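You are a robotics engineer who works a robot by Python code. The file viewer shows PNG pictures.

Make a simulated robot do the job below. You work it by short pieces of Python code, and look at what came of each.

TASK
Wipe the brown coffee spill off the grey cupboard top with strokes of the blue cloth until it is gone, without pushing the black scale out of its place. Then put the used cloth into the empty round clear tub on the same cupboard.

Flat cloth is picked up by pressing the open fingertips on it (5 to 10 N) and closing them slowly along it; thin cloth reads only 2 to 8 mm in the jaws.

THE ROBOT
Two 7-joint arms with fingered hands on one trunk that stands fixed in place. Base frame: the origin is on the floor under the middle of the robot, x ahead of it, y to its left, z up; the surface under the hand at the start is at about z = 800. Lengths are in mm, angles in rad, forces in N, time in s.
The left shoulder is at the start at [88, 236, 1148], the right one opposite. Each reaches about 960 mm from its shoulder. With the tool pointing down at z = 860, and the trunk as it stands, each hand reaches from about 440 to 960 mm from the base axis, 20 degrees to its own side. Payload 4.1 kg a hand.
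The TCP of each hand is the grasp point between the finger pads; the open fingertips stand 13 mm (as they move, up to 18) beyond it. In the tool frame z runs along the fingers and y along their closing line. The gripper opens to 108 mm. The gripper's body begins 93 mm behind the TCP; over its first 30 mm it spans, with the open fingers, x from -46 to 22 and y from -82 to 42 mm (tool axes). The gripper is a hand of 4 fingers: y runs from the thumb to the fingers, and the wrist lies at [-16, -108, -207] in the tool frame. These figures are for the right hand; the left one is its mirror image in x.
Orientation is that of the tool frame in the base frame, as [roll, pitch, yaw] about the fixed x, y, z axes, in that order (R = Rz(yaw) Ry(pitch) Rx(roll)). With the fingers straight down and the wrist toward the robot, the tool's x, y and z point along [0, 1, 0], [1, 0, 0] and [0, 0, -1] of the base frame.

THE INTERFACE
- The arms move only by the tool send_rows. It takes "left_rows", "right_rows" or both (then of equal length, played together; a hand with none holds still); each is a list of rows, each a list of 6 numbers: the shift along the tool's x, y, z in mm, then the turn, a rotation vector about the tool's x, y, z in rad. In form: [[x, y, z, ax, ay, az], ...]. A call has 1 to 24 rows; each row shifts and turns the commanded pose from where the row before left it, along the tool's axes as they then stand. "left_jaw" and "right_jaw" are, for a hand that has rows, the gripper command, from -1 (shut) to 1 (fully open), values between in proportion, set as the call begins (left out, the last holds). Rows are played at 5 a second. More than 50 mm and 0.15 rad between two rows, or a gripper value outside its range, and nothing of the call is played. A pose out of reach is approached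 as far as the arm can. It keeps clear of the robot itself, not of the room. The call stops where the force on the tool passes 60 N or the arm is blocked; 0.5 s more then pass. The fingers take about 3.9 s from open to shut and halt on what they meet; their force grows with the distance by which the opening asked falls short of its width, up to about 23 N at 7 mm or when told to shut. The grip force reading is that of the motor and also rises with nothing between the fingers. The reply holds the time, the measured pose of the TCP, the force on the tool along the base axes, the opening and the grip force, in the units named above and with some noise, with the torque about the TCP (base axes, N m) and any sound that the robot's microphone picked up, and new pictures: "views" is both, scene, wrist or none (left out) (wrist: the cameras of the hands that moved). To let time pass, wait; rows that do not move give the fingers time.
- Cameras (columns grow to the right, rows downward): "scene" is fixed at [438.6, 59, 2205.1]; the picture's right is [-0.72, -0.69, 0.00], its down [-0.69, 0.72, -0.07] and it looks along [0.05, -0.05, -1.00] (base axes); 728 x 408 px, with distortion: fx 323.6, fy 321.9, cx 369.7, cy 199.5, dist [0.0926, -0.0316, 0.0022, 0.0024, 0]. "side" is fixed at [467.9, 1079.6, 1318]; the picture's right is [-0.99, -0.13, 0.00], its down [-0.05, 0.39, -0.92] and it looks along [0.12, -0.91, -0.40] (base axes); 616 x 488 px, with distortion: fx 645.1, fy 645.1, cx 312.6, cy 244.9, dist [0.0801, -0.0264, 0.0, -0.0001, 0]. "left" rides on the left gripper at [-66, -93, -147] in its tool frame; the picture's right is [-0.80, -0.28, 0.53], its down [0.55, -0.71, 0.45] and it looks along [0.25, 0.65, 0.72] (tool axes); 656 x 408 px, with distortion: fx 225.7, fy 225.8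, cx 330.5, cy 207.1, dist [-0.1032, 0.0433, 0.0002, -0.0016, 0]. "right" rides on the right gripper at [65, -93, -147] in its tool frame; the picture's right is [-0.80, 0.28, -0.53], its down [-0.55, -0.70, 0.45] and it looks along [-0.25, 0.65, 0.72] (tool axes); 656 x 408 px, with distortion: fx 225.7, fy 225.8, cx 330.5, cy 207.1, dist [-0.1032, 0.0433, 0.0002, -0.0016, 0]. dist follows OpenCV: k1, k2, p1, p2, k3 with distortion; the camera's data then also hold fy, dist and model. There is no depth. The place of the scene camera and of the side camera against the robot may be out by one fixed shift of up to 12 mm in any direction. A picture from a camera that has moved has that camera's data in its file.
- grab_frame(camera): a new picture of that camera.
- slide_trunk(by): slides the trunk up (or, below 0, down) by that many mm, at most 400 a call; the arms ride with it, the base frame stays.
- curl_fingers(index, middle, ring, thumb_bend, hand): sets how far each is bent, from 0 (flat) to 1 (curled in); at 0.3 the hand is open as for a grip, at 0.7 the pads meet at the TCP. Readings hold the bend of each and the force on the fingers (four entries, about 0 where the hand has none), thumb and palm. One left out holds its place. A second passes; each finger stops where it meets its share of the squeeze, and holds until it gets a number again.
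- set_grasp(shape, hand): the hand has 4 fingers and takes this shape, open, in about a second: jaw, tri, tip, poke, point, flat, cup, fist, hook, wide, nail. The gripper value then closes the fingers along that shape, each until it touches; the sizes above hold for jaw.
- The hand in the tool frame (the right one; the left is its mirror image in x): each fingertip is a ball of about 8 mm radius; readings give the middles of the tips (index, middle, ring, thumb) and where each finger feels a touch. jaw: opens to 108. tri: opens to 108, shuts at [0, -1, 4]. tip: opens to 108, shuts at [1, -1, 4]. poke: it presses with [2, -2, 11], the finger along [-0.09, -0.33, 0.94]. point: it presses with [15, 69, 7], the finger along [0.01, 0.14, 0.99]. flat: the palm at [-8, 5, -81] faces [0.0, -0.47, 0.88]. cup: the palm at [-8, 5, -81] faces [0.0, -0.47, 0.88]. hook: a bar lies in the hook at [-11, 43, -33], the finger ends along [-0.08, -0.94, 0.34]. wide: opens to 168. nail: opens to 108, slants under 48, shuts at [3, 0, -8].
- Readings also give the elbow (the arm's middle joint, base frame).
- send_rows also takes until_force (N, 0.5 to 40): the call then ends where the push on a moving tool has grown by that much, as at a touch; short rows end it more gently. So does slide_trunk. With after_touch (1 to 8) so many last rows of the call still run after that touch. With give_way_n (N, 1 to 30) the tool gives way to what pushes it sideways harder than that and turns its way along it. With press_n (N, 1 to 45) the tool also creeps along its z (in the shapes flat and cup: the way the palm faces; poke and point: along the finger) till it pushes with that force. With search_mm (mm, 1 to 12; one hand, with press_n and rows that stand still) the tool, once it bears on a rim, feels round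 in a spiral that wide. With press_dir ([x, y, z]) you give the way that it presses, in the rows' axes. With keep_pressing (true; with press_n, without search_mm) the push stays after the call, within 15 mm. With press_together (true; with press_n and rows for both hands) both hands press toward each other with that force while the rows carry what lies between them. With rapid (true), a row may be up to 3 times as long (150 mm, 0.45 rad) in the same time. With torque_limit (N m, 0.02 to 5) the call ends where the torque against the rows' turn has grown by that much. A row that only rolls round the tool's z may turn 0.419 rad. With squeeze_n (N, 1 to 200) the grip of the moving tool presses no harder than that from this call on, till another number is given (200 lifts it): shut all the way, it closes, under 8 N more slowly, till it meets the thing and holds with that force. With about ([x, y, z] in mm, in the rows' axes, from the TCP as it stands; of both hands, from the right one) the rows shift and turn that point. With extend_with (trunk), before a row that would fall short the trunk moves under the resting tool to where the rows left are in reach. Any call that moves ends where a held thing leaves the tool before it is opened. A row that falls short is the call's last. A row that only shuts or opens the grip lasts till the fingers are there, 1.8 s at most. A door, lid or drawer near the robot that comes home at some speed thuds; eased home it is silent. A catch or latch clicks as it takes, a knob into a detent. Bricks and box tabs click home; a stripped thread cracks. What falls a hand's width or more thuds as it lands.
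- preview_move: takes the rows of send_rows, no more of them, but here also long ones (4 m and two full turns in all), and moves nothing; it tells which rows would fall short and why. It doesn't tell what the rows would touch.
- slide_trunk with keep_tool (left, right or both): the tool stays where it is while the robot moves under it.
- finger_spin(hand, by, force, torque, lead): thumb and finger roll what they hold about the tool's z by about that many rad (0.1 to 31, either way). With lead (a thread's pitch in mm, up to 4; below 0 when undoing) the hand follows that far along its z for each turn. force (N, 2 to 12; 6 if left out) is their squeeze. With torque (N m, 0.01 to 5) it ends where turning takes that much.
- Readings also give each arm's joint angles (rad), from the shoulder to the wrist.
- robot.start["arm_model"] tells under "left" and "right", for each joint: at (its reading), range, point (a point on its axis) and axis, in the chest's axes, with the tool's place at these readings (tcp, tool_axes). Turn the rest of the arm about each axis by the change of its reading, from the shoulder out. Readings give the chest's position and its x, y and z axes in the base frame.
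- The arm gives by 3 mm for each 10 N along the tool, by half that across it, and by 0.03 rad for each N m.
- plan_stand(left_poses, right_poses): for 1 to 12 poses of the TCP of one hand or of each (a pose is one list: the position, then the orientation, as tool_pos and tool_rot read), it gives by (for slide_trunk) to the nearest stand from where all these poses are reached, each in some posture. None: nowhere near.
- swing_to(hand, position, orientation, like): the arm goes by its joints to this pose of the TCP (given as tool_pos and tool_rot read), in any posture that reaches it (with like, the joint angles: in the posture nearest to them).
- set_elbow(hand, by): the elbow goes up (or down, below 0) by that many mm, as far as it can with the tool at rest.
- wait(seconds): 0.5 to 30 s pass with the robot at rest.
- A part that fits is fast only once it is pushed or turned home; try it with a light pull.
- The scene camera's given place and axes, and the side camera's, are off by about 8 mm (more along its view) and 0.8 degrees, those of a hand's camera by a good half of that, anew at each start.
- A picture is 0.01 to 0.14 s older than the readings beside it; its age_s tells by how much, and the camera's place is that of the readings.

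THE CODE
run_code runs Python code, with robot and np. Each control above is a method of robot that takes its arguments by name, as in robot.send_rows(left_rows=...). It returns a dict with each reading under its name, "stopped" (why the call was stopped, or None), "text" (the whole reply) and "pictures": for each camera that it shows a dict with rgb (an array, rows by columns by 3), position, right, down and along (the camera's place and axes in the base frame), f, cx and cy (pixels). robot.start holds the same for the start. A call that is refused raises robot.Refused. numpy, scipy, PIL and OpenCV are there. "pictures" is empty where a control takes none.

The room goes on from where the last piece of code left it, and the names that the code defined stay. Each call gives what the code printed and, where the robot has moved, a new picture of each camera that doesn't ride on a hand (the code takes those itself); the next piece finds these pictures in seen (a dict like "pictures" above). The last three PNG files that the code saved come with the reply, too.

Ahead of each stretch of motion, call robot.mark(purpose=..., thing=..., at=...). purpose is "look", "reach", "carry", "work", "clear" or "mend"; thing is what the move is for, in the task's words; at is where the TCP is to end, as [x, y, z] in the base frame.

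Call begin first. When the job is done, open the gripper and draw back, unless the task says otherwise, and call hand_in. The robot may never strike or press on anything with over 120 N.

Request:
begin()

```text
The code runs in /workdir/runs/start0.
time_s: 0.0
left_tool_pos: [637.3, 169.7, 1044.7]
left_tool_rot: [-3.14, 0.001, 1.572]
left_ft_force: [0.6, 0.3, -0.4]
left_wrist_torque: [0.04, 0.01, -0.02]
left_finger_gap: 107.9
left_finger_force: 0.2
left_shape: jaw
left_bend: [0.3, 0.3, 0.3, 0.3]
left_finger forces: [0.0, 0.0, 0.1, 0.0, 0.0, 0.1]
left_fingertips: [[-9.0, 61.4, 3.5], [10.1, 61.7, 4.3], [28.6, 62.2, 0.1], [6.5, -61.2, 1.7]]
left_joint angles: [0.99, 0.648, -0.469, 2.115, 0.75, -2.018, 1.007]
left_elbow: [409.5, 401.7, 1011.1]
right_tool_pos: [599.2, -309.6, 1091.2]
right_tool_rot: [-3.141, -0.001, 1.572]
right_ft_force: [-0.6, 0.1, 1.0]
right_wrist_torque: [0.02, 0.01, 0.01]
right_finger_gap: 107.9
right_finger_force: 0.0
right_shape: jaw
right_bend: [0.3, 0.3, 0.3, 0.3]
right_finger forces: [0.0, 0.0, 0.0, 0.1, 0.1, 0.0]
right_fingertips: [[9.6, 61.6, 3.5], [-10.9, 61.2, 4.5], [-28.0, 62.0, -0.2], [-6.6, -60.9, 1.9]]
right_joint angles: [0.983, 1.258, -0.483, 2.218, 1.199, -1.655, 1.031]
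right_elbow: [294.2, -559.5, 1138.9]
trunk travel left (down, up): [-645.0, 295.0]
chest position: [4.9, -0.8, 1138.1]
chest axes: [[1.0, 0.0, -0.0042], [0.0, 1.0, 0.0007], [0.0042, -0.0007, 1.0]]
at 0 s; pictures: scene, side
```

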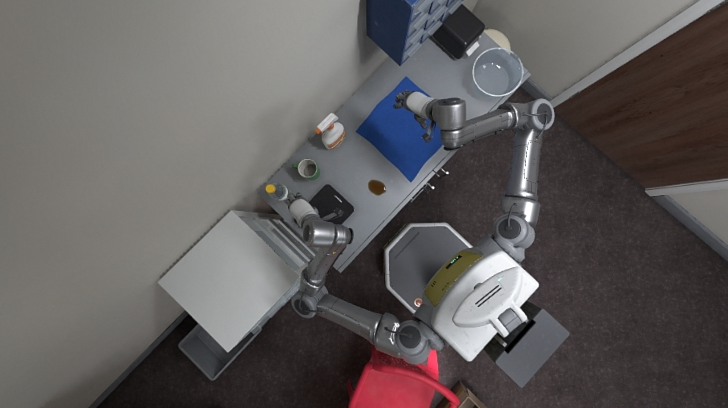

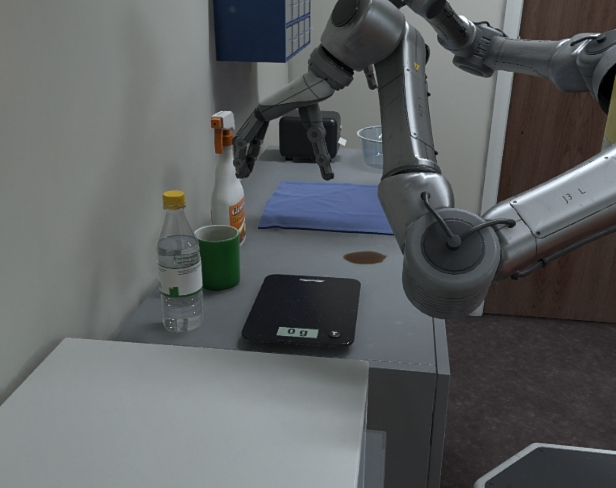

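```python
import cv2, json
from PIL import Image
print(robot.start.keys())
for k,v in robot.start['pictures'].items():
    print(k,{a:b for a,b in v.items() if a!='rgb'})
print(robot.start['arm_model'])
def save(p,name,crop=None,s=1):
    im=p['rgb'] if isinstance(p,dict) else p
    im=np.asarray(im,dtype=np.uint8)
    if crop: im=im[crop[1]:crop[3],crop[0]:crop[2]]
    if s!=1: im=cv2.resize(im,None,fx=s,fy=s,interpolation=cv2.INTER_CUBIC)
    Image.fromarray(im).save(name)
S0=robot.start['pictures']
save(S0['scene'],'a.png',(250,0,560,290),4)
R0=robot.grab_frame(camera='right')
print(R0.keys())
L0=robot.grab_frame(camera='left')
save(R0['pictures']['right'],'r.png',s=2)
save(L0['pictures']['left'],'l.png',s=2)
```

```text
dict_keys(['stopped', 'text', 'time_s', 'left_tool_pos', 'left_tool_rot', 'left_ft_force', 'left_wrist_torque', 'left_finger_gap', 'left_finger_force', 'left_shape', 'left_bend', 'left_finger forces', 'left_fingertips', 'left_joint angles', 'left_elbow', 'right_tool_pos', 'right_tool_rot', 'right_ft_force', 'right_wrist_torque', 'right_finger_gap', 'right_finger_force', 'right_shape', 'right_bend', 'right_finger forces', 'right_fingertips', 'right_joint angles', 'right_elbow', 'trunk travel left (down, up)', 'chest position', 'chest axes', 'pictures', 'arm_model'])
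scene {'position': array([ 438.6,   59. , 2205.1]), 'right': array([-0.7217, -0.6922,  0.    ]), 'down': array([-0.6903,  0.7198, -0.0735]), 'along': array([ 0.0508, -0.053 , -0.9973]), 'f': 323.6, 'cx': 369.7, 'cy': 199.5, 'fy': 321.9, 'dist': array([ 0.0926, -0.0316,  0.0022,  0.0024,  0.    ]), 'model': 'radial', 'age_s': 0.113}
right {'position': array([ 508.4, -242.8, 1238.9]), 'right': array([ 0.2839, -0.7985,  0.5308]), 'down': array([-0.7053, -0.5489, -0.4484]), 'along': array([ 0.6495, -0.247 , -0.7191]), 'f': 225.7, 'cx': 330.5, 'cy': 207.1, 'fy': 225.8, 'dist': array([-0.1032,  0.0433,  0.0002, -0.0016,  0.    ]), 'model': 'radial', 'age_s': 0.121}
left {'position': array([ 542.8,  104.9, 1191.5]), 'right': array([-0.2845, -0.7967, -0.5331]), 'down': array([-0.7062,  0.5503, -0.4455]), 'along': array([ 0.6483,  0.2497, -0.7193]), 'f': 225.7, 'cx': 330.5, 'cy': 207.1, 'fy': 225.8, 'dist': array([-0.1032,  0.0433,  0.0002, -0.0016,  0.    ]), 'model': 'radial', 'age_s': 0.142}
side {'position': array([ 467.9, 1079.6, 1318. ]), 'right': array([-0.991 , -0.1342,  0.    ]), 'down': array([-0.0534,  0.3946, -0.9173]), 'along': array([ 0.1231, -0.909 , -0.3982]), 'f': 645.1, 'cx': 312.6, 'cy': 244.9, 'fy': 645.1, 'dist': array([ 0.0801, -0.0264,  0.    , -0.0001,  0.    ]), 'model': 'radial', 'age_s': 0.135}
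{'left': {'at': [0.9889, 0.64752, -0.46949, 2.11482, 0.75102, -2.0183, 1.00758], 'range': [[-1.15192, 2.96706], [-0.40143, 2.56563], [-2.56563, 2.56563], [0.03491, 2.51327], [-2.86234, 2.86234], [-2.00713, 2.00713], [-3.00197, 3.00197]], 'point': [[65.3, 166.5, 0.5], [83.4, 237.2, 9.8], [173.8, 292.1, -35.0], [404.2, 401.2, -123.5], [448.2, 323.8, -58.5], [519.0, 187.7, 117.9], [552.4, 187.7, 74.1]], 'axis': [[0.0012, -0.9556, -0.2948], [0.5463, -0.2463, 0.8005], [-0.7871, -0.4778, 0.3902], [0.0082, -0.6406, -0.7679], [-0.1204, 0.7617, -0.6367], [-0.6715, -0.5349, -0.5129], [-0.6071, 0.0001, 0.7946]], 'slides': [False, False, False, False, False, False, False], 'tcp': [628.6, 171.4, -88.4], 'tool_axes': [[-0.0009, 1.0, -0.0008], [1.0, 0.0009, 0.0066], [0.0066, -0.0008, -1.0]]}, 'right': {'at': [0.98297, 1.25838, -0.48363, 2.21796, 1.19956, -1.65492, 1.03219], 'range': [[-1.15192, 2.96706], [-0.40143, 2.56563], [-2.56563, 2.56563], [0.03491, 2.51327], [-2.86234, 2.86234], [-2.00713, 2.00713], [-3.00197, 3.00197]], 'point': [[65.3, -164.8, 0.7], [83.3, -235.5, 10.1], [138.3, -336.1, 3.2], [292.0, -557.9, 0.5], [356.8, -481.7, 46.9], [480.8, -322.9, 165.4], [514.2, -323.0, 121.7]], 'axis': [[-0.0012, -0.9551, 0.2962], [-0.5512, -0.2465, -0.7971], [0.4787, -0.8759, -0.0601], [-0.3487, -0.2525, 0.9026], [0.3543, 0.8561, 0.3763], [0.6822, -0.5119, 0.5222], [0.6076, -0.0005, -0.7942]], 'slides': [False, False, False, False, False, False, False], 'tcp': [590.5, -306.9, -40.8], 'tool_axes': [[-0.0008, 1.0, -0.0012], [1.0, 0.0008, 0.0073], [0.0073, -0.0012, -1.0]]}}
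dict_keys(['stopped', 'text', 'taken', 'pictures'])
at 0 s; pictures: a.png, r.png, l.png
```

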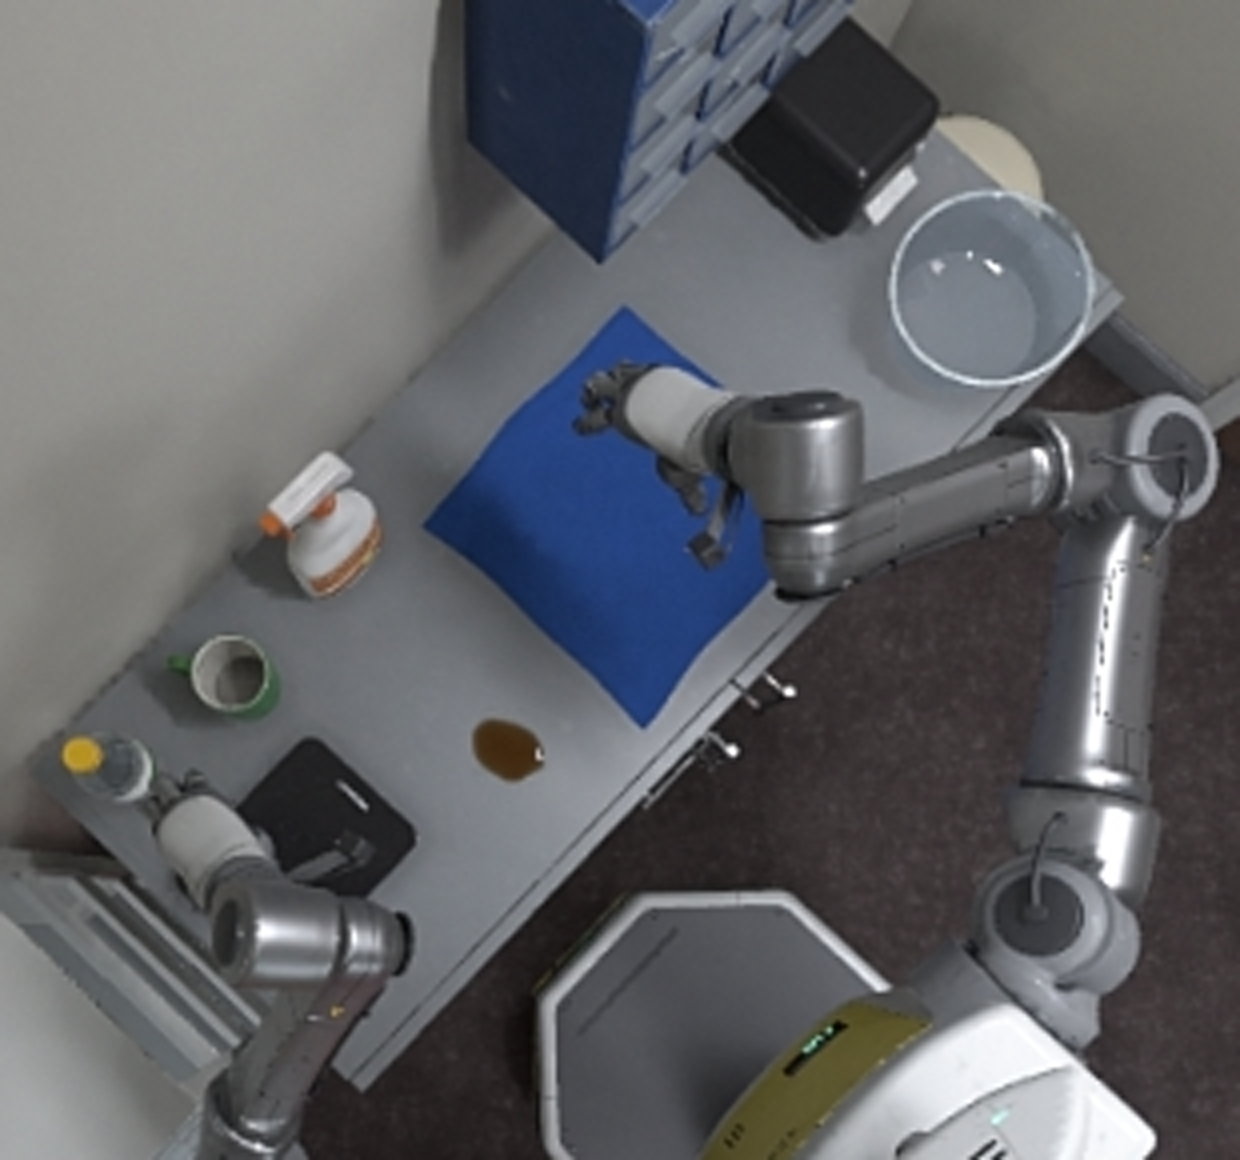

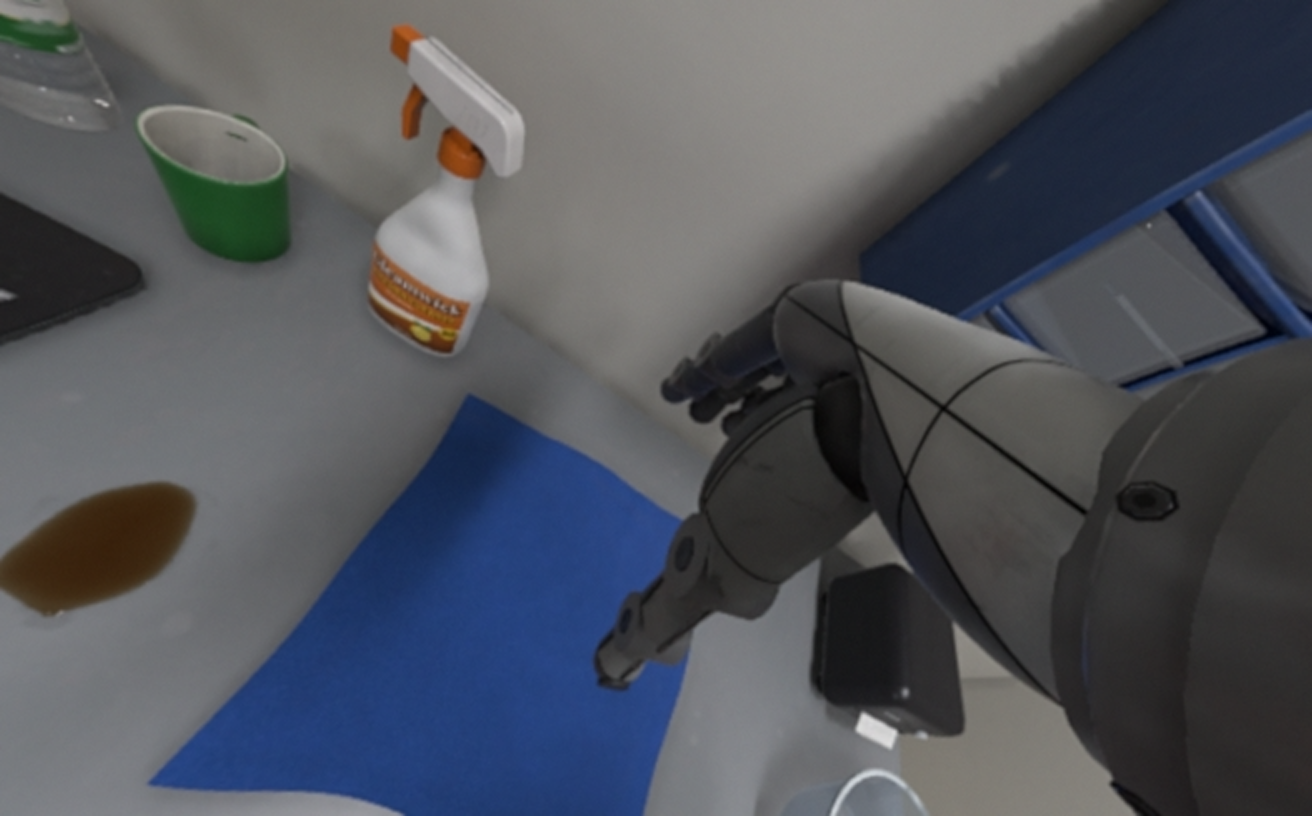

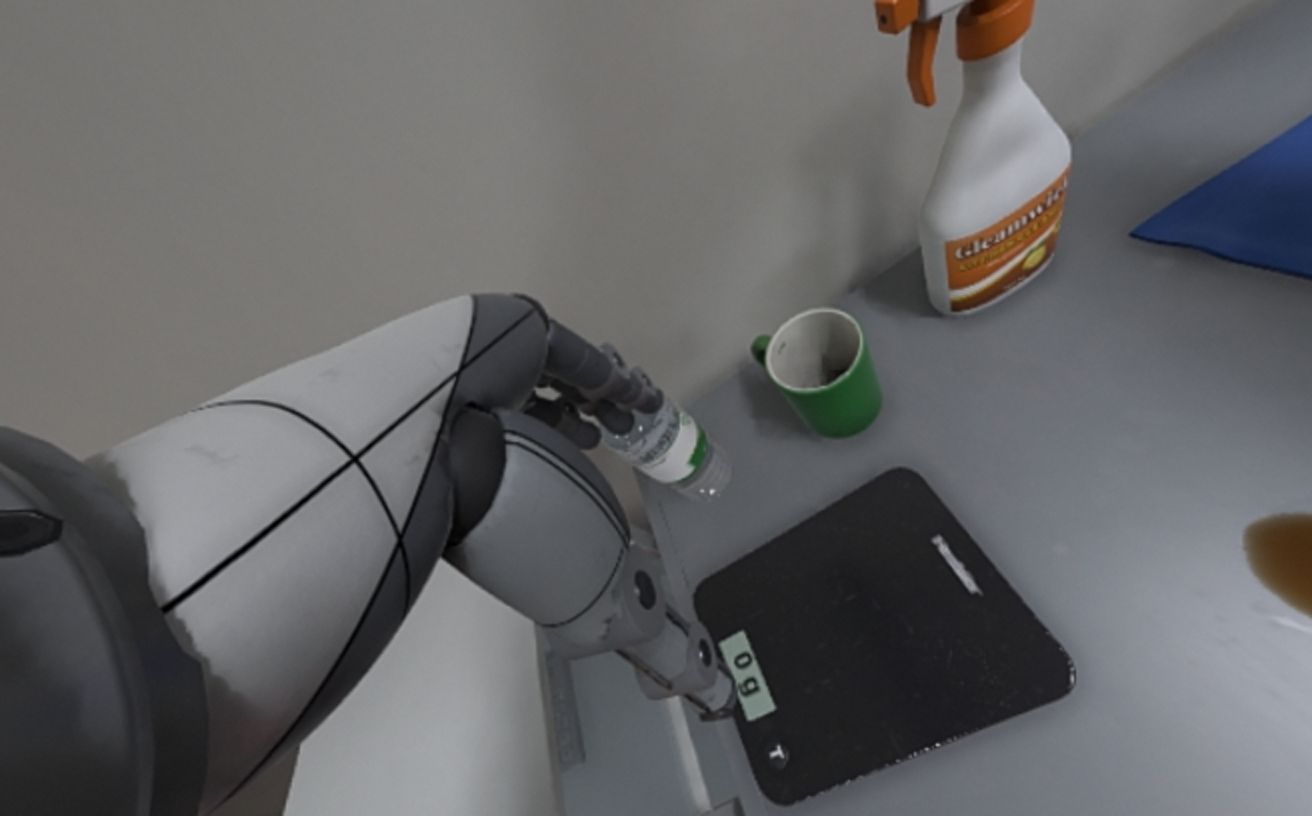

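```python
np.set_printoptions(precision=1,suppress=True)
def Kof(p): return np.array([[p['f'],0,p['cx']],[0,p.get('fy',p['f']),p['cy']],[0,0,1.]])
def ray(p,u,v):
    x,y=cv2.undistortPointsIter(np.array([[[u,v]]],float),Kof(p),np.array(p['dist'],float),None,None,(3,100,1e-9))[0,0]
    d=x*np.array(p['right'])+y*np.array(p['down'])+np.array(p['along'])
    return np.array(p['position'],float),d/np.linalg.norm(d)
def onz(p,u,v,z=800):
    o,d=ray(p,u,v); return o+d*(z-o[2])/d[2]
def tri(*obs):
    A=np.zeros((3,3));b=np.zeros(3);rs=[]
    for p,u,v in obs:
        o,d=ray(p,u,v);M=np.eye(3)-np.outer(d,d);A+=M;b+=M@o;rs.append((o,M))
    X=np.linalg.solve(A,b)
    return X,np.array([np.linalg.norm(M@(X-o)) for o,M in rs])
def proj(p,X):
    X=np.atleast_2d(np.array(X,float))-p['position']
    C=X@np.array([p['right'],p['down'],p['along']]).T
    return cv2.projectPoints(C,np.zeros(3),np.zeros(3),Kof(p),np.array(p['dist'],float))[0][:,0]
sc,sd,rc,lc=S0['scene'],S0['side'],S0['right'],S0['left']
def A(u,v): return (sc,250+(u+.5)/4-.5,(v+.5)/4-.5)
print('cloth far left',tri(A(424,526),(rc,234,196.5),(lc,564.5,117),(sd,258,227)))
print('cloth far left',tri((rc,234,196.5),(lc,564.5,117)))
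print('cloth near left',tri(A(644,728),(rc,74,391)))
for n,uv in dict(c1=(424,526),c2=(644,728),c3=(625,306),spill=(508,750),scale1=(313,735),scale2=(420,835),edge1=(360,1090),edge2=(1124,298),edge3=(30,770),spray=(340,570),mug=(250,690),toaster=(822,240)).items():
    print(n,onz(*A(*uv)))
for uv in [(234,196.5),(74,391),(97,250),(0,287),(25,306),(50,247),(75,290)]: print(uv,onz(rc,*uv))
for uv in [(564.5,117),(452,233),(538,340),(622,270)]: print(uv,onz(lc,*uv))
print(onz(sd,365,257))
save(sd,'b.png',(150,80,480,380),4)
save(sd,'c.png',(320,100,420,200),8)
```

```text
cloth far left (array([ 762.8, -189. ,  804.7]), array([2.6, 8. , 5.3, 7.9]))
cloth far left (array([ 757.9, -185.8,  818.4]), array([3.5, 3.5]))
cloth near left (array([ 439.3, -190.2,  822.4]), array([3.8, 3.8]))
c1 [ 765.5 -192.   800. ]
c2 [ 435.8 -196.   800. ]
c3 [ 776.2 -523.5  800. ]
spill [526.1 -75.9 800. ]
scale1 [691.2  59.5 800. ]
scale2 [530.5  57.7 800. ]
edge1 [387.1 298.  800. ]
edge2 [ 387.4 -895.8  800. ]
edge3 [884.2 298.  800. ]
spray [797.9 -92.5 800. ]
mug [775.5  71.5 800. ]
toaster [ 669.7 -724.4  800. ]
(234, 196.5) [ 773.1 -183.1  800. ]
(74, 391) [ 439.2 -185.6  800. ]
(97, 250) [570.3 -79.5 800. ]
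(0, 287) [503.7 -49.4 800. ]
(25, 306) [493.2 -81.  800. ]
(50, 247) [552.7 -40.1 800. ]
(75, 290) [ 519.5 -101.3  800. ]
(564.5, 117) [ 764.2 -198.5  800. ]
(452, 233) [691.8  58.  800. ]
(538, 340) [523.5  56.5 800. ]
(622, 270) [557.3 -61.7 800. ]
[519.8 -58.3 800. ]
at 0 s; pictures: b.png, c.png
```

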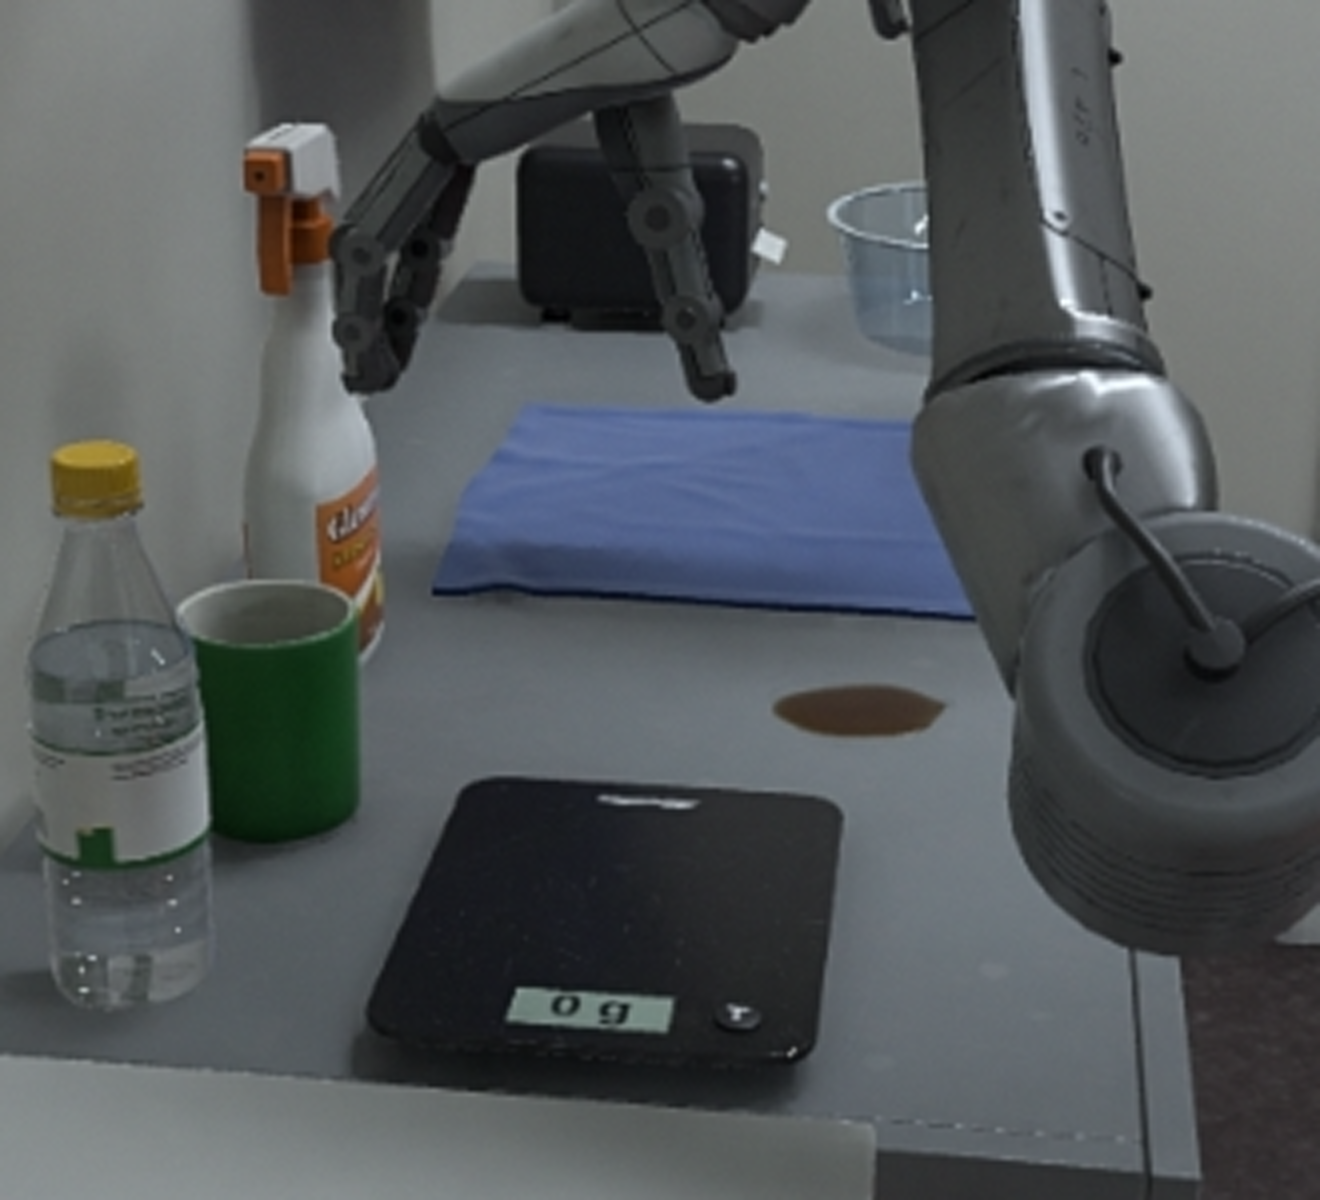

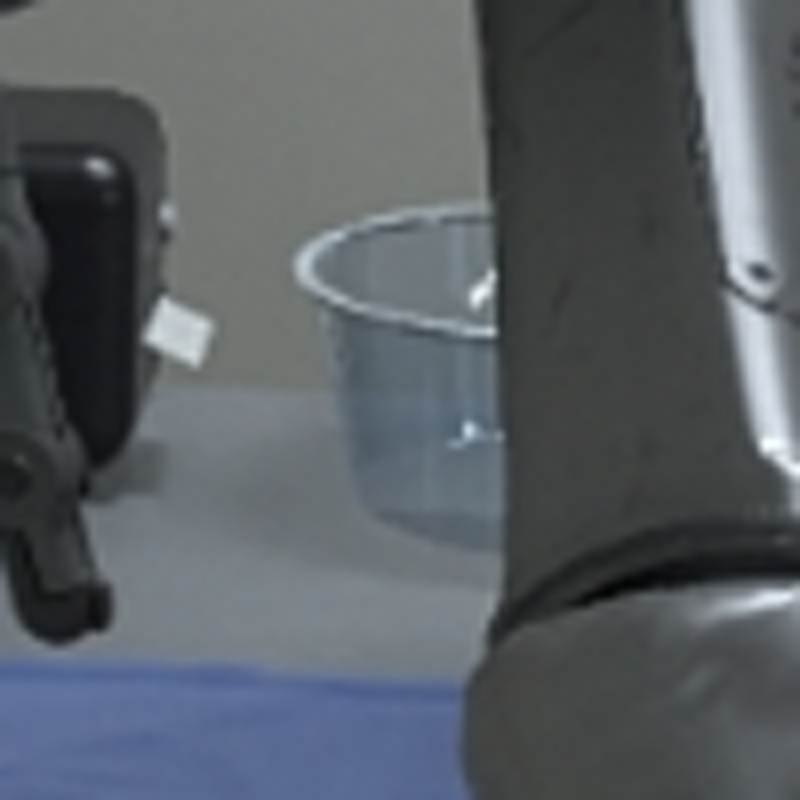

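```python
rim=[(892,290),(990,192),(1093,280),(990,383),(920,218),(1060,215),(1062,356),(922,356)]
def circ(P):
    P=np.array(P);a=np.c_[2*P[:,0],2*P[:,1],np.ones(len(P))];s=np.linalg.lstsq(a,(P[:,:2]**2).sum(1),rcond=None)[0]
    return s[:2],np.sqrt(s[2]+s[0]**2+s[1]**2)
th=np.linspace(0,2*np.pi,100)
for z in (860,880,900,920,940):
    c,r=circ([onz(*A(*uv),z) for uv in rim])
    P=np.c_[c[0]+r*np.cos(th),c[1]+r*np.sin(th),np.full(100,z)]
    q=proj(sd,P);q2=proj(rc,P)
    print(z,c,round(r,1),'side',q[:,0].min().round(1),q[:,1].min().round(1),q[:,1].max().round(1),'right',q2[q2[:,1].argmin()])
print('side obs',320+300/8,100+208/8,100+333/8,'right obs',437,386)
print('bottom',circ([onz(*A(*uv),803) for uv in [(965,252),(1035,320),(1015,270),(915,275),(1020,365)]]))
print('cabinet corner',tri(A(600,264),(sd,286,62)),tri(A(468,138),(sd,217,61),(rc,429,127)))
print('toaster',tri(A(862,175),(sd,320+100/8,100+165/8),(rc,452,346)))
print('lever',tri(A(890,197),(sd,320+180/8,100+335/8),(rc,438,365)))
print('spray top',tri(A(272,523),(sd,150+262/4,80+172/4),(rc,201,21)))
# top-down rectification
def ortho(p,x0=350,x1=900,y0=-950,y1=300,z=800,s=1.0):
    xs=np.arange(x1,x0,-1/s);ys=np.arange(y1,y0,-1/s)
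    Y,X=np.meshgrid(ys,xs)
    P=np.c_[X.ravel(),Y.ravel(),np.full(X.size,z)]-p['position']
    C=P@np.array([p['right'],p['down'],p['along']]).T
    x=C[:,0]/C[:,2];y=C[:,1]/C[:,2];r2=x*x+y*y;k1,k2,p1,p2,k3=p['dist']
    f=1+k1*r2+k2*r2**2
    u=p['f']*(x*f+2*p1*x*y+p2*(r2+2*x*x))+p['cx'];v=p['fy']*(y*f+p1*(r2+2*y*y)+2*p2*x*y)+p['cy']
    bad=(C[:,2]<=0)|(r2>4);u[bad]=-10
    im=cv2.remap(np.asarray(p['rgb'],np.uint8),u.reshape(X.shape).astype('f4'),v.reshape(X.shape).astype('f4'),cv2.INTER_CUBIC)
    for xx in range(int(np.ceil(x0/50))*50,x1,50):
        for yy in range(int(np.ceil(y0/50))*50,y1,50):
            cv2.circle(im,(int((y1-yy)*s),int((x1-xx)*s)),2 if xx%100==0 and yy%100==0 else 1,(255,255,0),-1)
        if xx%100==0: cv2.putText(im,str(xx),(2,int((x1-xx)*s)),0,.45,(255,255,0),1)
    for yy in range(int(np.ceil(y0/100))*100,y1,100): cv2.putText(im,str(yy),(int((y1-yy)*s)-15,14),0,.45,(255,255,0),1)
    return im
save(np.vstack([ortho(sc),ortho(rc)]),'o.png')
```

```text
860 [ 496.7 -773.3] 102.7 side 353.1 128.4 145.9 right [436. 387.]
880 [ 495.8 -760.9] 101.2 side 353.8 122.9 139.7 right [440.7 387.9]
900 [ 494.9 -748.5] 99.7 side 354.5 117.2 133.4 right [445.8 388.9]
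920 [ 494.1 -736.2] 98.2 side 355.2 111.4 126.9 right [451.4 390. ]
940 [ 493.2 -723.8] 96.6 side 356.0 105.5 120.3 right [457.6 391.3]
side obs 357.5 126.0 141.625 right obs 437 386
bottom (array([ 493.8, -762.9]), np.float64(75.31178354916466))
cabinet corner (array([ 735.4, -405.1, 1114.6]), array([6., 6.])) (array([ 893.7, -399.4, 1118.3]), array([5.8, 8.2, 5.8]))
toaster (array([ 665.4, -735.3,  911.6]), array([3.3, 8.8, 6.6]))
lever (array([ 640.2, -783.6,  839.2]), array([2.8, 8.9, 6.4]))
spray top (array([ 802.4,  -50.7, 1059.1]), array([3.6, 7.1, 5.4]))
at 0 s; pictures: o.png
```

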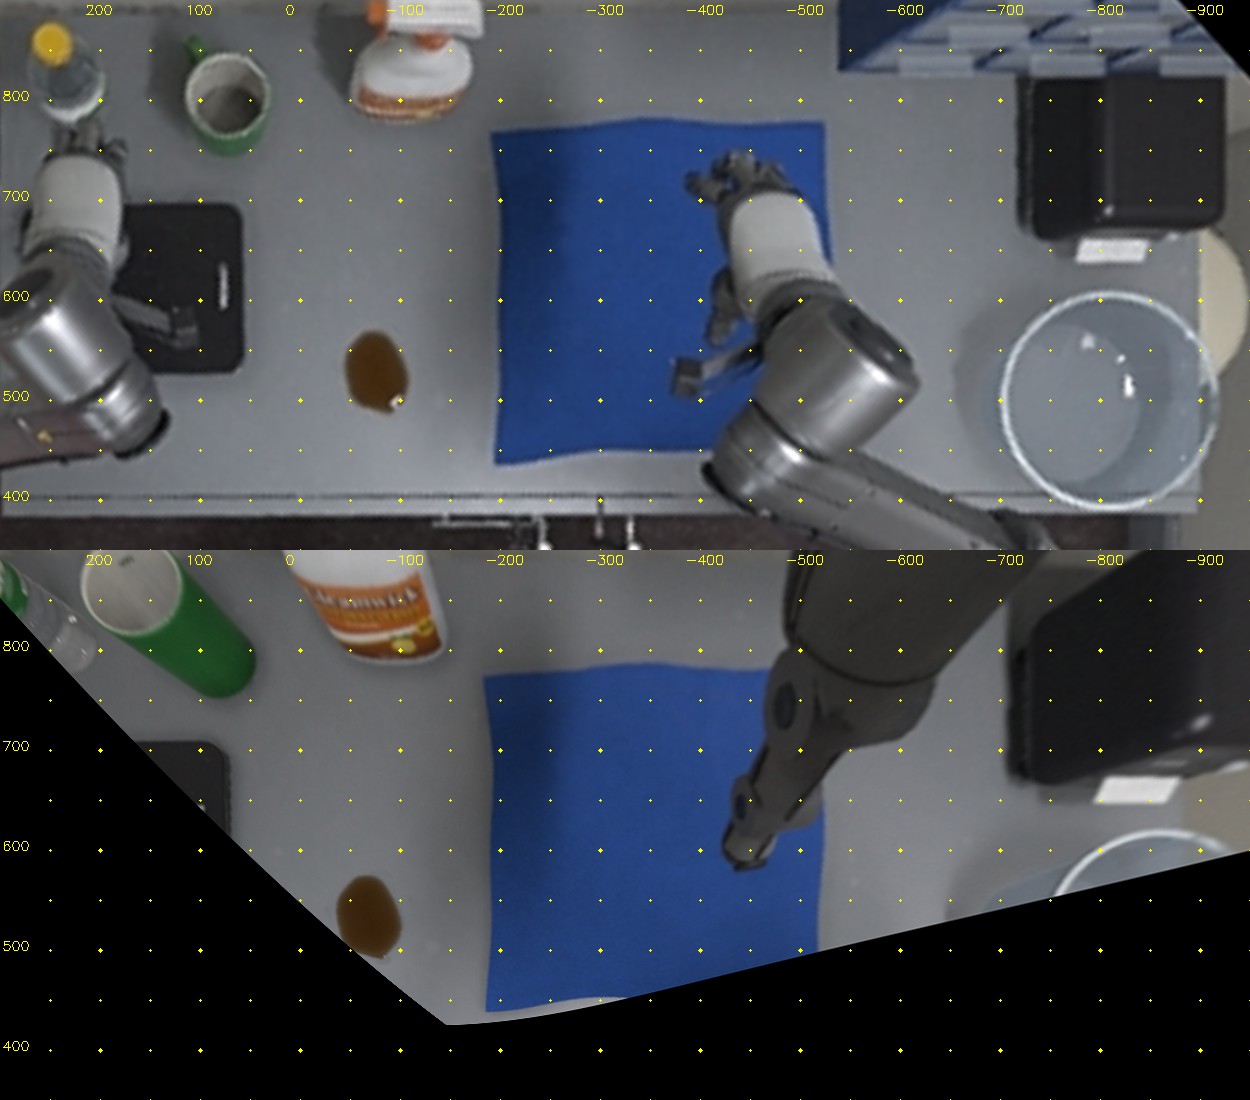

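```python
from scipy.spatial.transform import Rotation as Rot
last=robot.start
def Rdown(yaw=0): return Rot.from_euler('xyz',[np.pi,0,np.pi/2+yaw])
def pose(r=None):
    r=r or last
    return np.array(r['right_tool_pos'],float),Rot.from_euler('xyz',r['right_tool_rot'])
def rows_from(poses,start=None):
    p,R=start or pose();out=[]
    for q,Q in poses:
        q=np.array(q,float)
        out.append([*map(float,R.inv().apply(q-p)),*map(float,(R.inv()*Q).as_rotvec())]);p,R=q,Q
    return out
def line(q,Q,n,start=None):
    p,R=start or pose();q=np.array(q,float);rv=(R.inv()*Q).as_rotvec()
    ss=[(1-np.cos(np.pi*i/n))/2 for i in range(1,n+1)]
    return [(p+(q-p)*s,R*Rot.from_rotvec(rv*s)) for s in ss]
def show(r):
    print('t',r['time_s'],'stop',r['stopped'])
    for l in r['text'].split('\n'):
        if not l.startswith(('left_','chest','trunk','time_s')): print('  ',l)
def send(rows,quiet=False,**k):
    global last
    last=robot.send_rows(right_rows=rows,**k)
    if not quiet: show(last)
    else: print(last['time_s'],last['stopped'],last['right_tool_pos'],last['right_ft_force'],last['right_finger_gap'],last['right_finger_force'],last['right_finger forces'])
    return last
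for yw,yt in [(0,0),(0,-0.6),(0.3,-0.5)]:
    P=[([603,-350,815],Rdown()),([580,-300,1000],Rdown(yw/2)),([528,-100,815],Rdown(yw)),([465,-40,815],Rdown(yw)),([600,-40,815],Rdown(yw)),([465,-110,815],Rdown(yw)),([520,-300,1100],Rdown()),([495,-760,1140],Rdown(yt)),([495,-760,860],Rdown(yt))]
    print(yw,yt,robot.preview_move(right_rows=rows_from(P))['text'])
```

```text
0 0 right hand would fall short: row 7, 8, 9 (row 7: joint 4, 6 at its end (1 is at the shoulder); short by 302.0 mm and 0.0 rad; another posture of the arm reaches the last pose; with extend_with the robot looks for a place from which the rows are in reach)
right fingertips at the last pose, as now bent (base frame): [[555.0, -749.0, 858.0], [556.0, -768.0, 858.0], [556.0, -786.0, 862.0], [433.0, -765.0, 860.0]]
0 -0.6 right hand would fall short: row 7, 8, 9 (row 7: joint 4, 6 at its end (1 is at the shoulder); short by 302.0 mm and 0.0 rad; another posture of the arm reaches the last pose; with extend_with the robot looks for a place from which the rows are in reach)
right fingertips at the last pose, as now bent (base frame): [[549.0, -785.0, 858.0], [540.0, -802.0, 858.0], [529.0, -817.0, 862.0], [440.0, -730.0, 860.0]]
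0.3 -0.5 right hand would fall short: row 7, 8, 9 (row 7: joint 4, 6 at its end (1 is at the shoulder); short by 285.0 mm and 0.244 rad; another posture of the arm reaches the last pose; with extend_with the robot looks for a place from which the rows are in reach)
right fingertips at the last pose, as now bent (base frame): [[552.0, -780.0, 858.0], [544.0, -797.0, 858.0], [535.0, -813.0, 862.0], [437.0, -735.0, 860.0]]
at 0 s; pictures: scene, side
```

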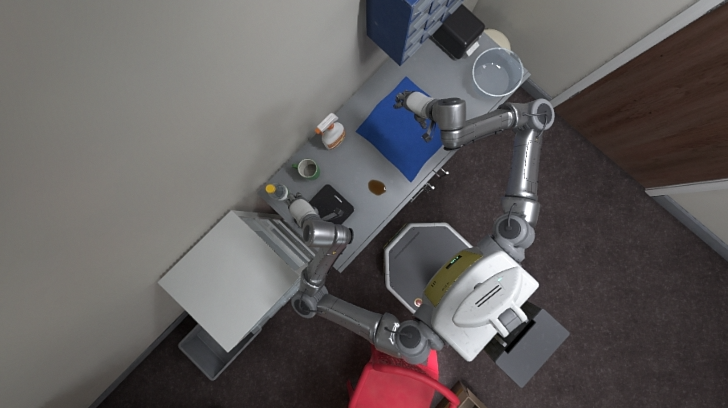

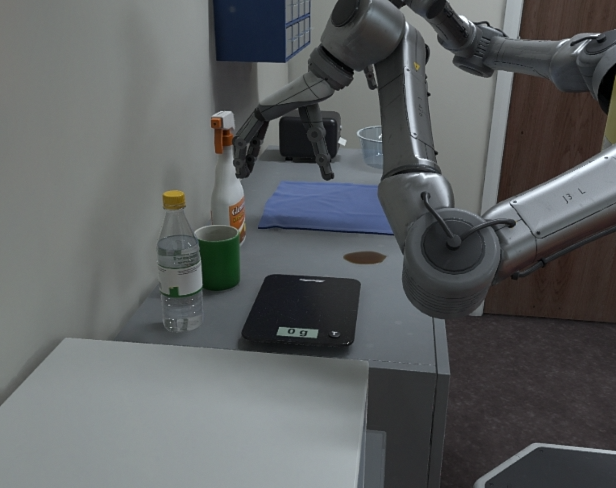

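```python
for yw,yt in [(0,0),(0,-0.5)]:
    P=[([603,-350,815],Rdown()),([580,-300,1000],Rdown(yw/2)),([528,-100,815],Rdown(yw)),([540,-130,900],Rdown(yw)),([570,-250,1020],Rdown()),([570,-450,1100],Rdown(yt/2)),([495,-760,1140],Rdown(yt)),([495,-760,860],Rdown(yt))]
    print(yw,yt,robot.preview_move(right_rows=rows_from(P))['text'])
```

```text
0 0 every row is in reach
right fingertips at the last pose, as now bent (base frame): [[555.0, -749.0, 858.0], [556.0, -768.0, 858.0], [556.0, -786.0, 862.0], [433.0, -765.0, 860.0]]
0 -0.5 every row is in reach
right fingertips at the last pose, as now bent (base frame): [[552.0, -780.0, 858.0], [544.0, -797.0, 858.0], [535.0, -813.0, 862.0], [437.0, -735.0, 860.0]]
at 0 s; pictures: scene, side
```

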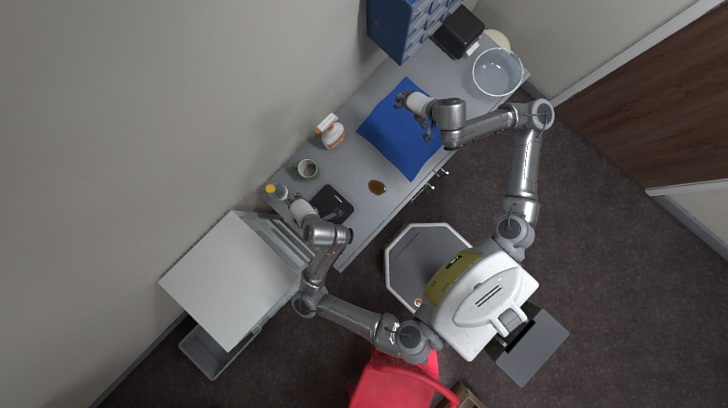

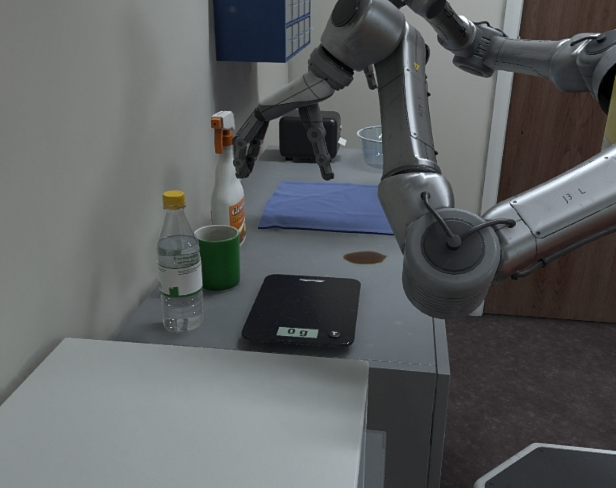

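```python
robot.mark(purpose='reach',thing='blue cloth',at=[605,-345,815])
r=send(rows_from(line([605,-345,842],Rdown(),9)),quiet=True)
if not r['stopped']:
    r=send([[0,0,3,0,0,0]]*14,until_force=3,views='wrist')
    save(r['pictures']['right'],'r.png',s=2)
```

```text
2.8 None [606.2, -345.8, 844.1] [-0.2, 0.5, -0.2] 107.9 0.1 [0.1, 0.0, 0.1, 0.0, 0.1, 0.0]
t 5.8 stop stopped in row 12 (right hand): the force on the tool changed by as much as was asked; the commanded pose now lies on the row's line, as far along as the tool got
   right_tool_pos: [605.7, -342.9, 815.6]
   right_tool_rot: [3.141, -0.001, 1.57]
   right_ft_force: [0.5, -1.0, 1.0]
   right_wrist_torque: [-0.01, -0.09, -0.03]
   right_finger_gap: 108.0
   right_finger_force: 0.0
   right_shape: jaw
   right_bend: [0.3, 0.3, 0.3, 0.3]
   right_finger forces: [0.1, 0.0, 0.1, 0.1, 0.0, 0.0]
   right_fingertips: [[9.6, 61.6, 3.5], [-10.9, 61.2, 4.5], [-28.0, 62.0, -0.2], [-6.6, -60.9, 1.9]]
   right_joint angles: [0.447, 1.117, -0.658, 2.115, 0.614, -1.216, 0.984]
   right_elbow: [220.2, -562.8, 989.4]
   right joints allow a turn about the tool's z of: [1.92, -3.84]
   stopped in row 12 (right hand): the force on the tool changed by as much as was asked; the commanded pose now lies on the row's line, as far along as the tool got
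at 6 s; pictures: scene, side, r.png
```

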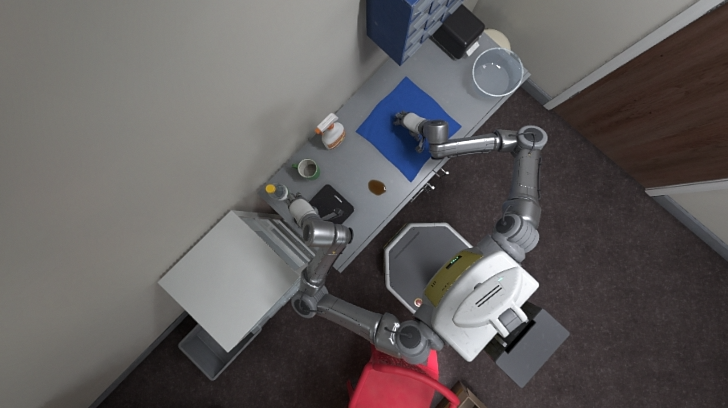

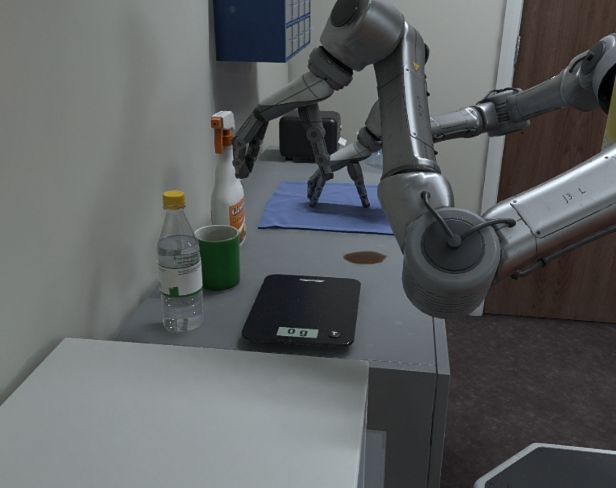

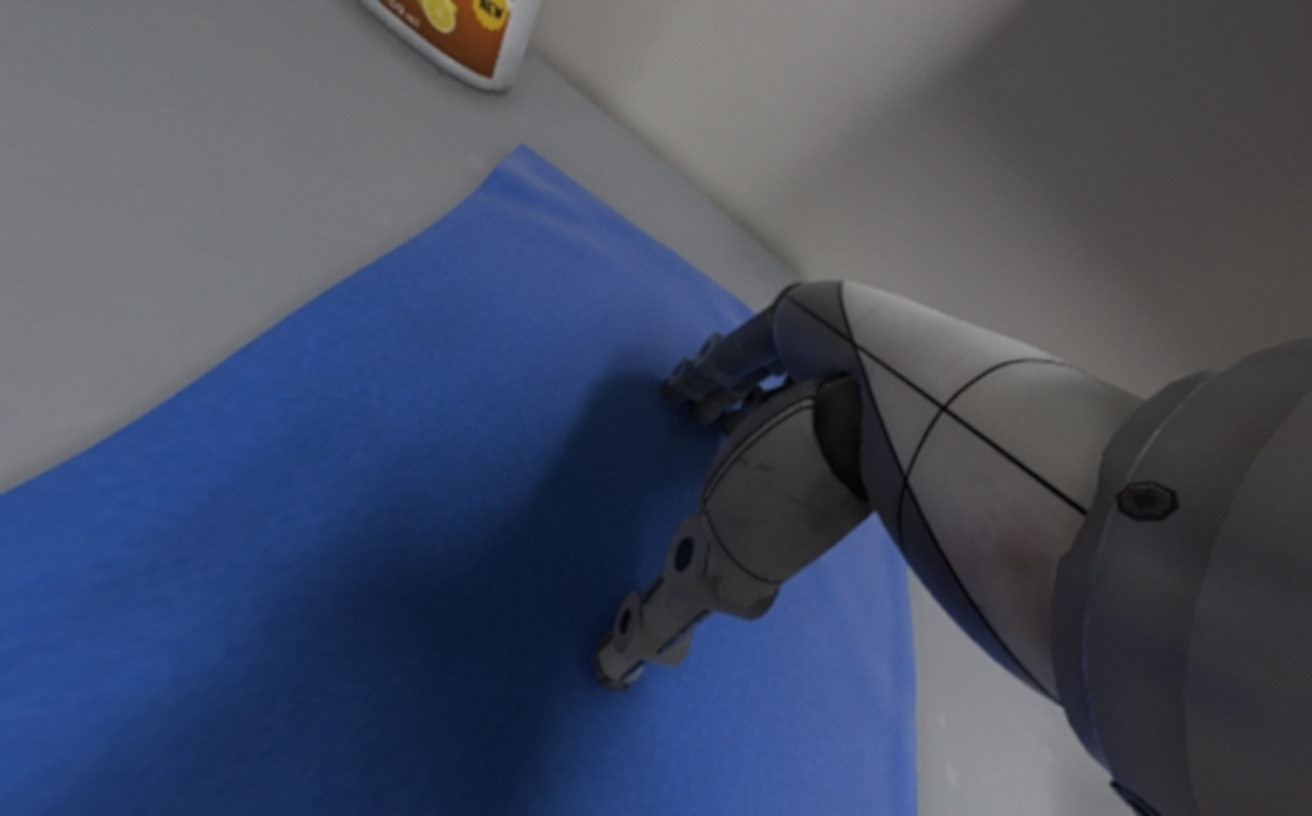

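```python
Z=[0,0,0,0,0,0]
r=send([Z]*4,press_n=7,quiet=True)
r=send([Z]*22,press_n=7,right_jaw=-1,views='wrist')
save(r['pictures']['right'],'r.png',s=2)
```

```text
6.8 None [605.4, -343.4, 812.9] [-2.0, 0.2, 5.9] 107.6 0.0 [0.0, 0.0, 0.0, 0.1, 0.0, 0.0]
t 16.5 stop None
   right_tool_pos: [604.4, -343.4, 814.0]
   right_tool_rot: [3.14, 0.0, 1.571]
   right_ft_force: [-0.1, 0.6, 6.6]
   right_mean force: [-0.34, 0.34, 6.96]
   right_wrist_torque: [-0.05, 0.04, 0.02]
   right_finger_gap: 0.1
   right_finger_force: 22.0
   right_shape: jaw
   right_bend: [0.7, 0.7, 0.72, 0.66]
   right_finger forces: [0.0, 0.0, 0.1, 0.0, 0.1, 0.0]
   right_fingertips: [[12.6, 2.7, 3.8], [-11.6, 6.0, 5.4], [-26.9, 0.7, -0.7], [-0.3, -14.8, 4.0]]
   right_joint angles: [0.449, 1.117, -0.656, 2.114, 0.618, -1.218, 0.983]
   right_elbow: [222.6, -563.8, 988.3]
   right joints allow a turn about the tool's z of: [1.92, -3.84]
at 16 s; pictures: scene, side, r.png
```

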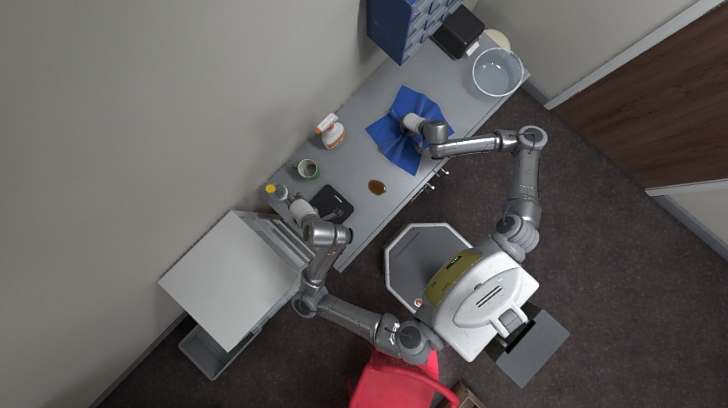

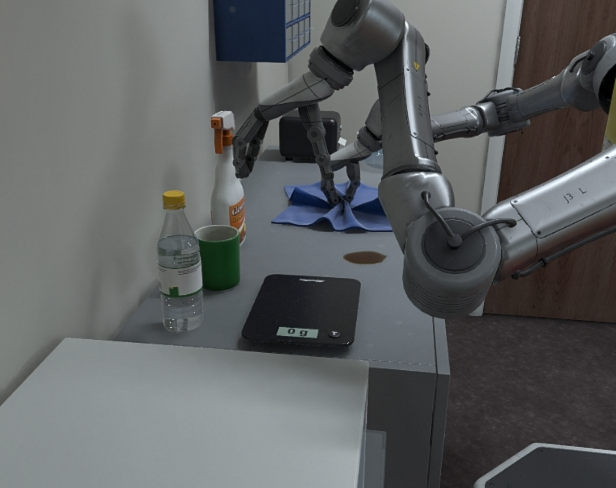

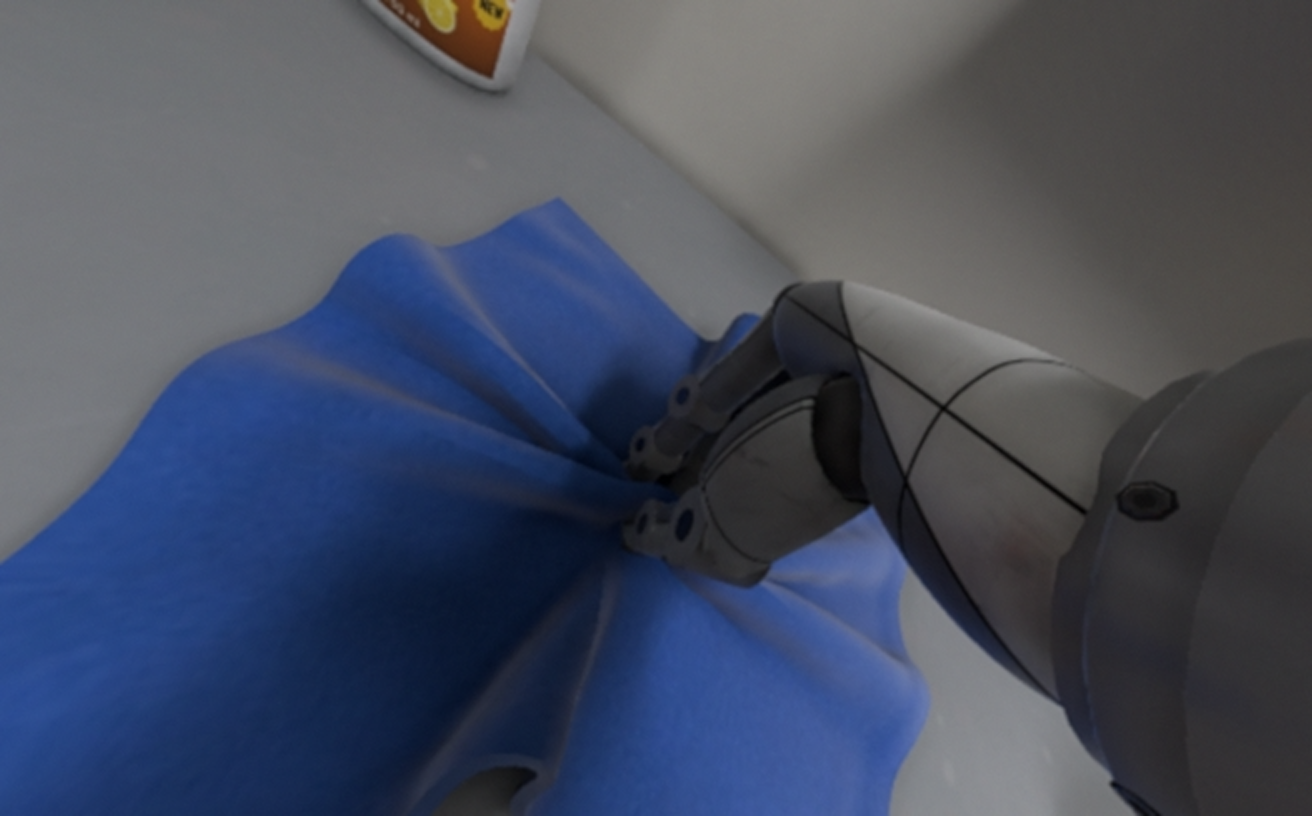

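```python
from scipy.interpolate import CubicSpline
def bez(ctrl,Q,n,start=None,ease=True):
    from math import comb
    p,R=start or pose();C=np.array([p]+[np.array(c,float) for c in ctrl]);k=len(C)-1
    t=np.linspace(0,1,400);B=sum(comb(k,i)*((1-t)**(k-i)*t**i)[:,None]*C[i] for i in range(k+1))
    L=np.r_[0,np.cumsum(np.linalg.norm(np.diff(B,axis=0),axis=1))];L/=L[-1];rv=(R.inv()*Q).as_rotvec()
    ss=[(1-np.cos(np.pi*i/n))/2 if ease else i/n for i in range(1,n+1)]
    return [(np.array([np.interp(s,L,B[:,j]) for j in range(3)]),R*Rot.from_rotvec(rv*s)) for s in ss]
robot.mark(purpose='carry',thing='blue cloth',at=[560,-300,1000])
r=send(rows_from(bez([[600,-343,920],[560,-300,1000]],Rdown(),12)),views='both')
save(r['pictures']['right'],'r.png',s=2)
save(r['pictures']['side'],'b.png',(200,40,480,300),4)
save(r['pictures']['scene'],'a.png',(300,30,540,230),4)
```

```text
t 19.4 stop None
   right_tool_pos: [560.7, -299.0, 998.8]
   right_tool_rot: [-3.141, 0.0, 1.571]
   right_ft_force: [0.2, -0.6, -0.5]
   right_wrist_torque: [0.0, -0.02, -0.03]
   right_finger_gap: 0.1
   right_finger_force: 23.4
   right_shape: jaw
   right_bend: [0.7, 0.7, 0.72, 0.67]
   right_finger forces: [0.0, 0.0, 0.1, 0.0, 0.0, 0.0]
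   right_fingertips: [[11.7, 3.9, 5.1], [-11.0, 6.4, 4.5], [-26.9, 0.7, -0.7], [-0.3, -14.8, 4.0]]
   right_joint angles: [0.726, 1.255, -0.492, 2.395, 1.004, -1.576, 1.126]
   right_elbow: [261.8, -576.7, 1083.3]
   right joints allow a turn about the tool's z of: [1.745, -4.189]
Traceback (most recent call last):
  File "code8", line 13, in <module>
    save(r['pictures']['side'],'b.png',(200,40,480,300),4)
         ~~~~~~~~~~~~~^^^^^^^^
KeyError: 'side'
at 19 s; pictures: scene, side, r.png
```

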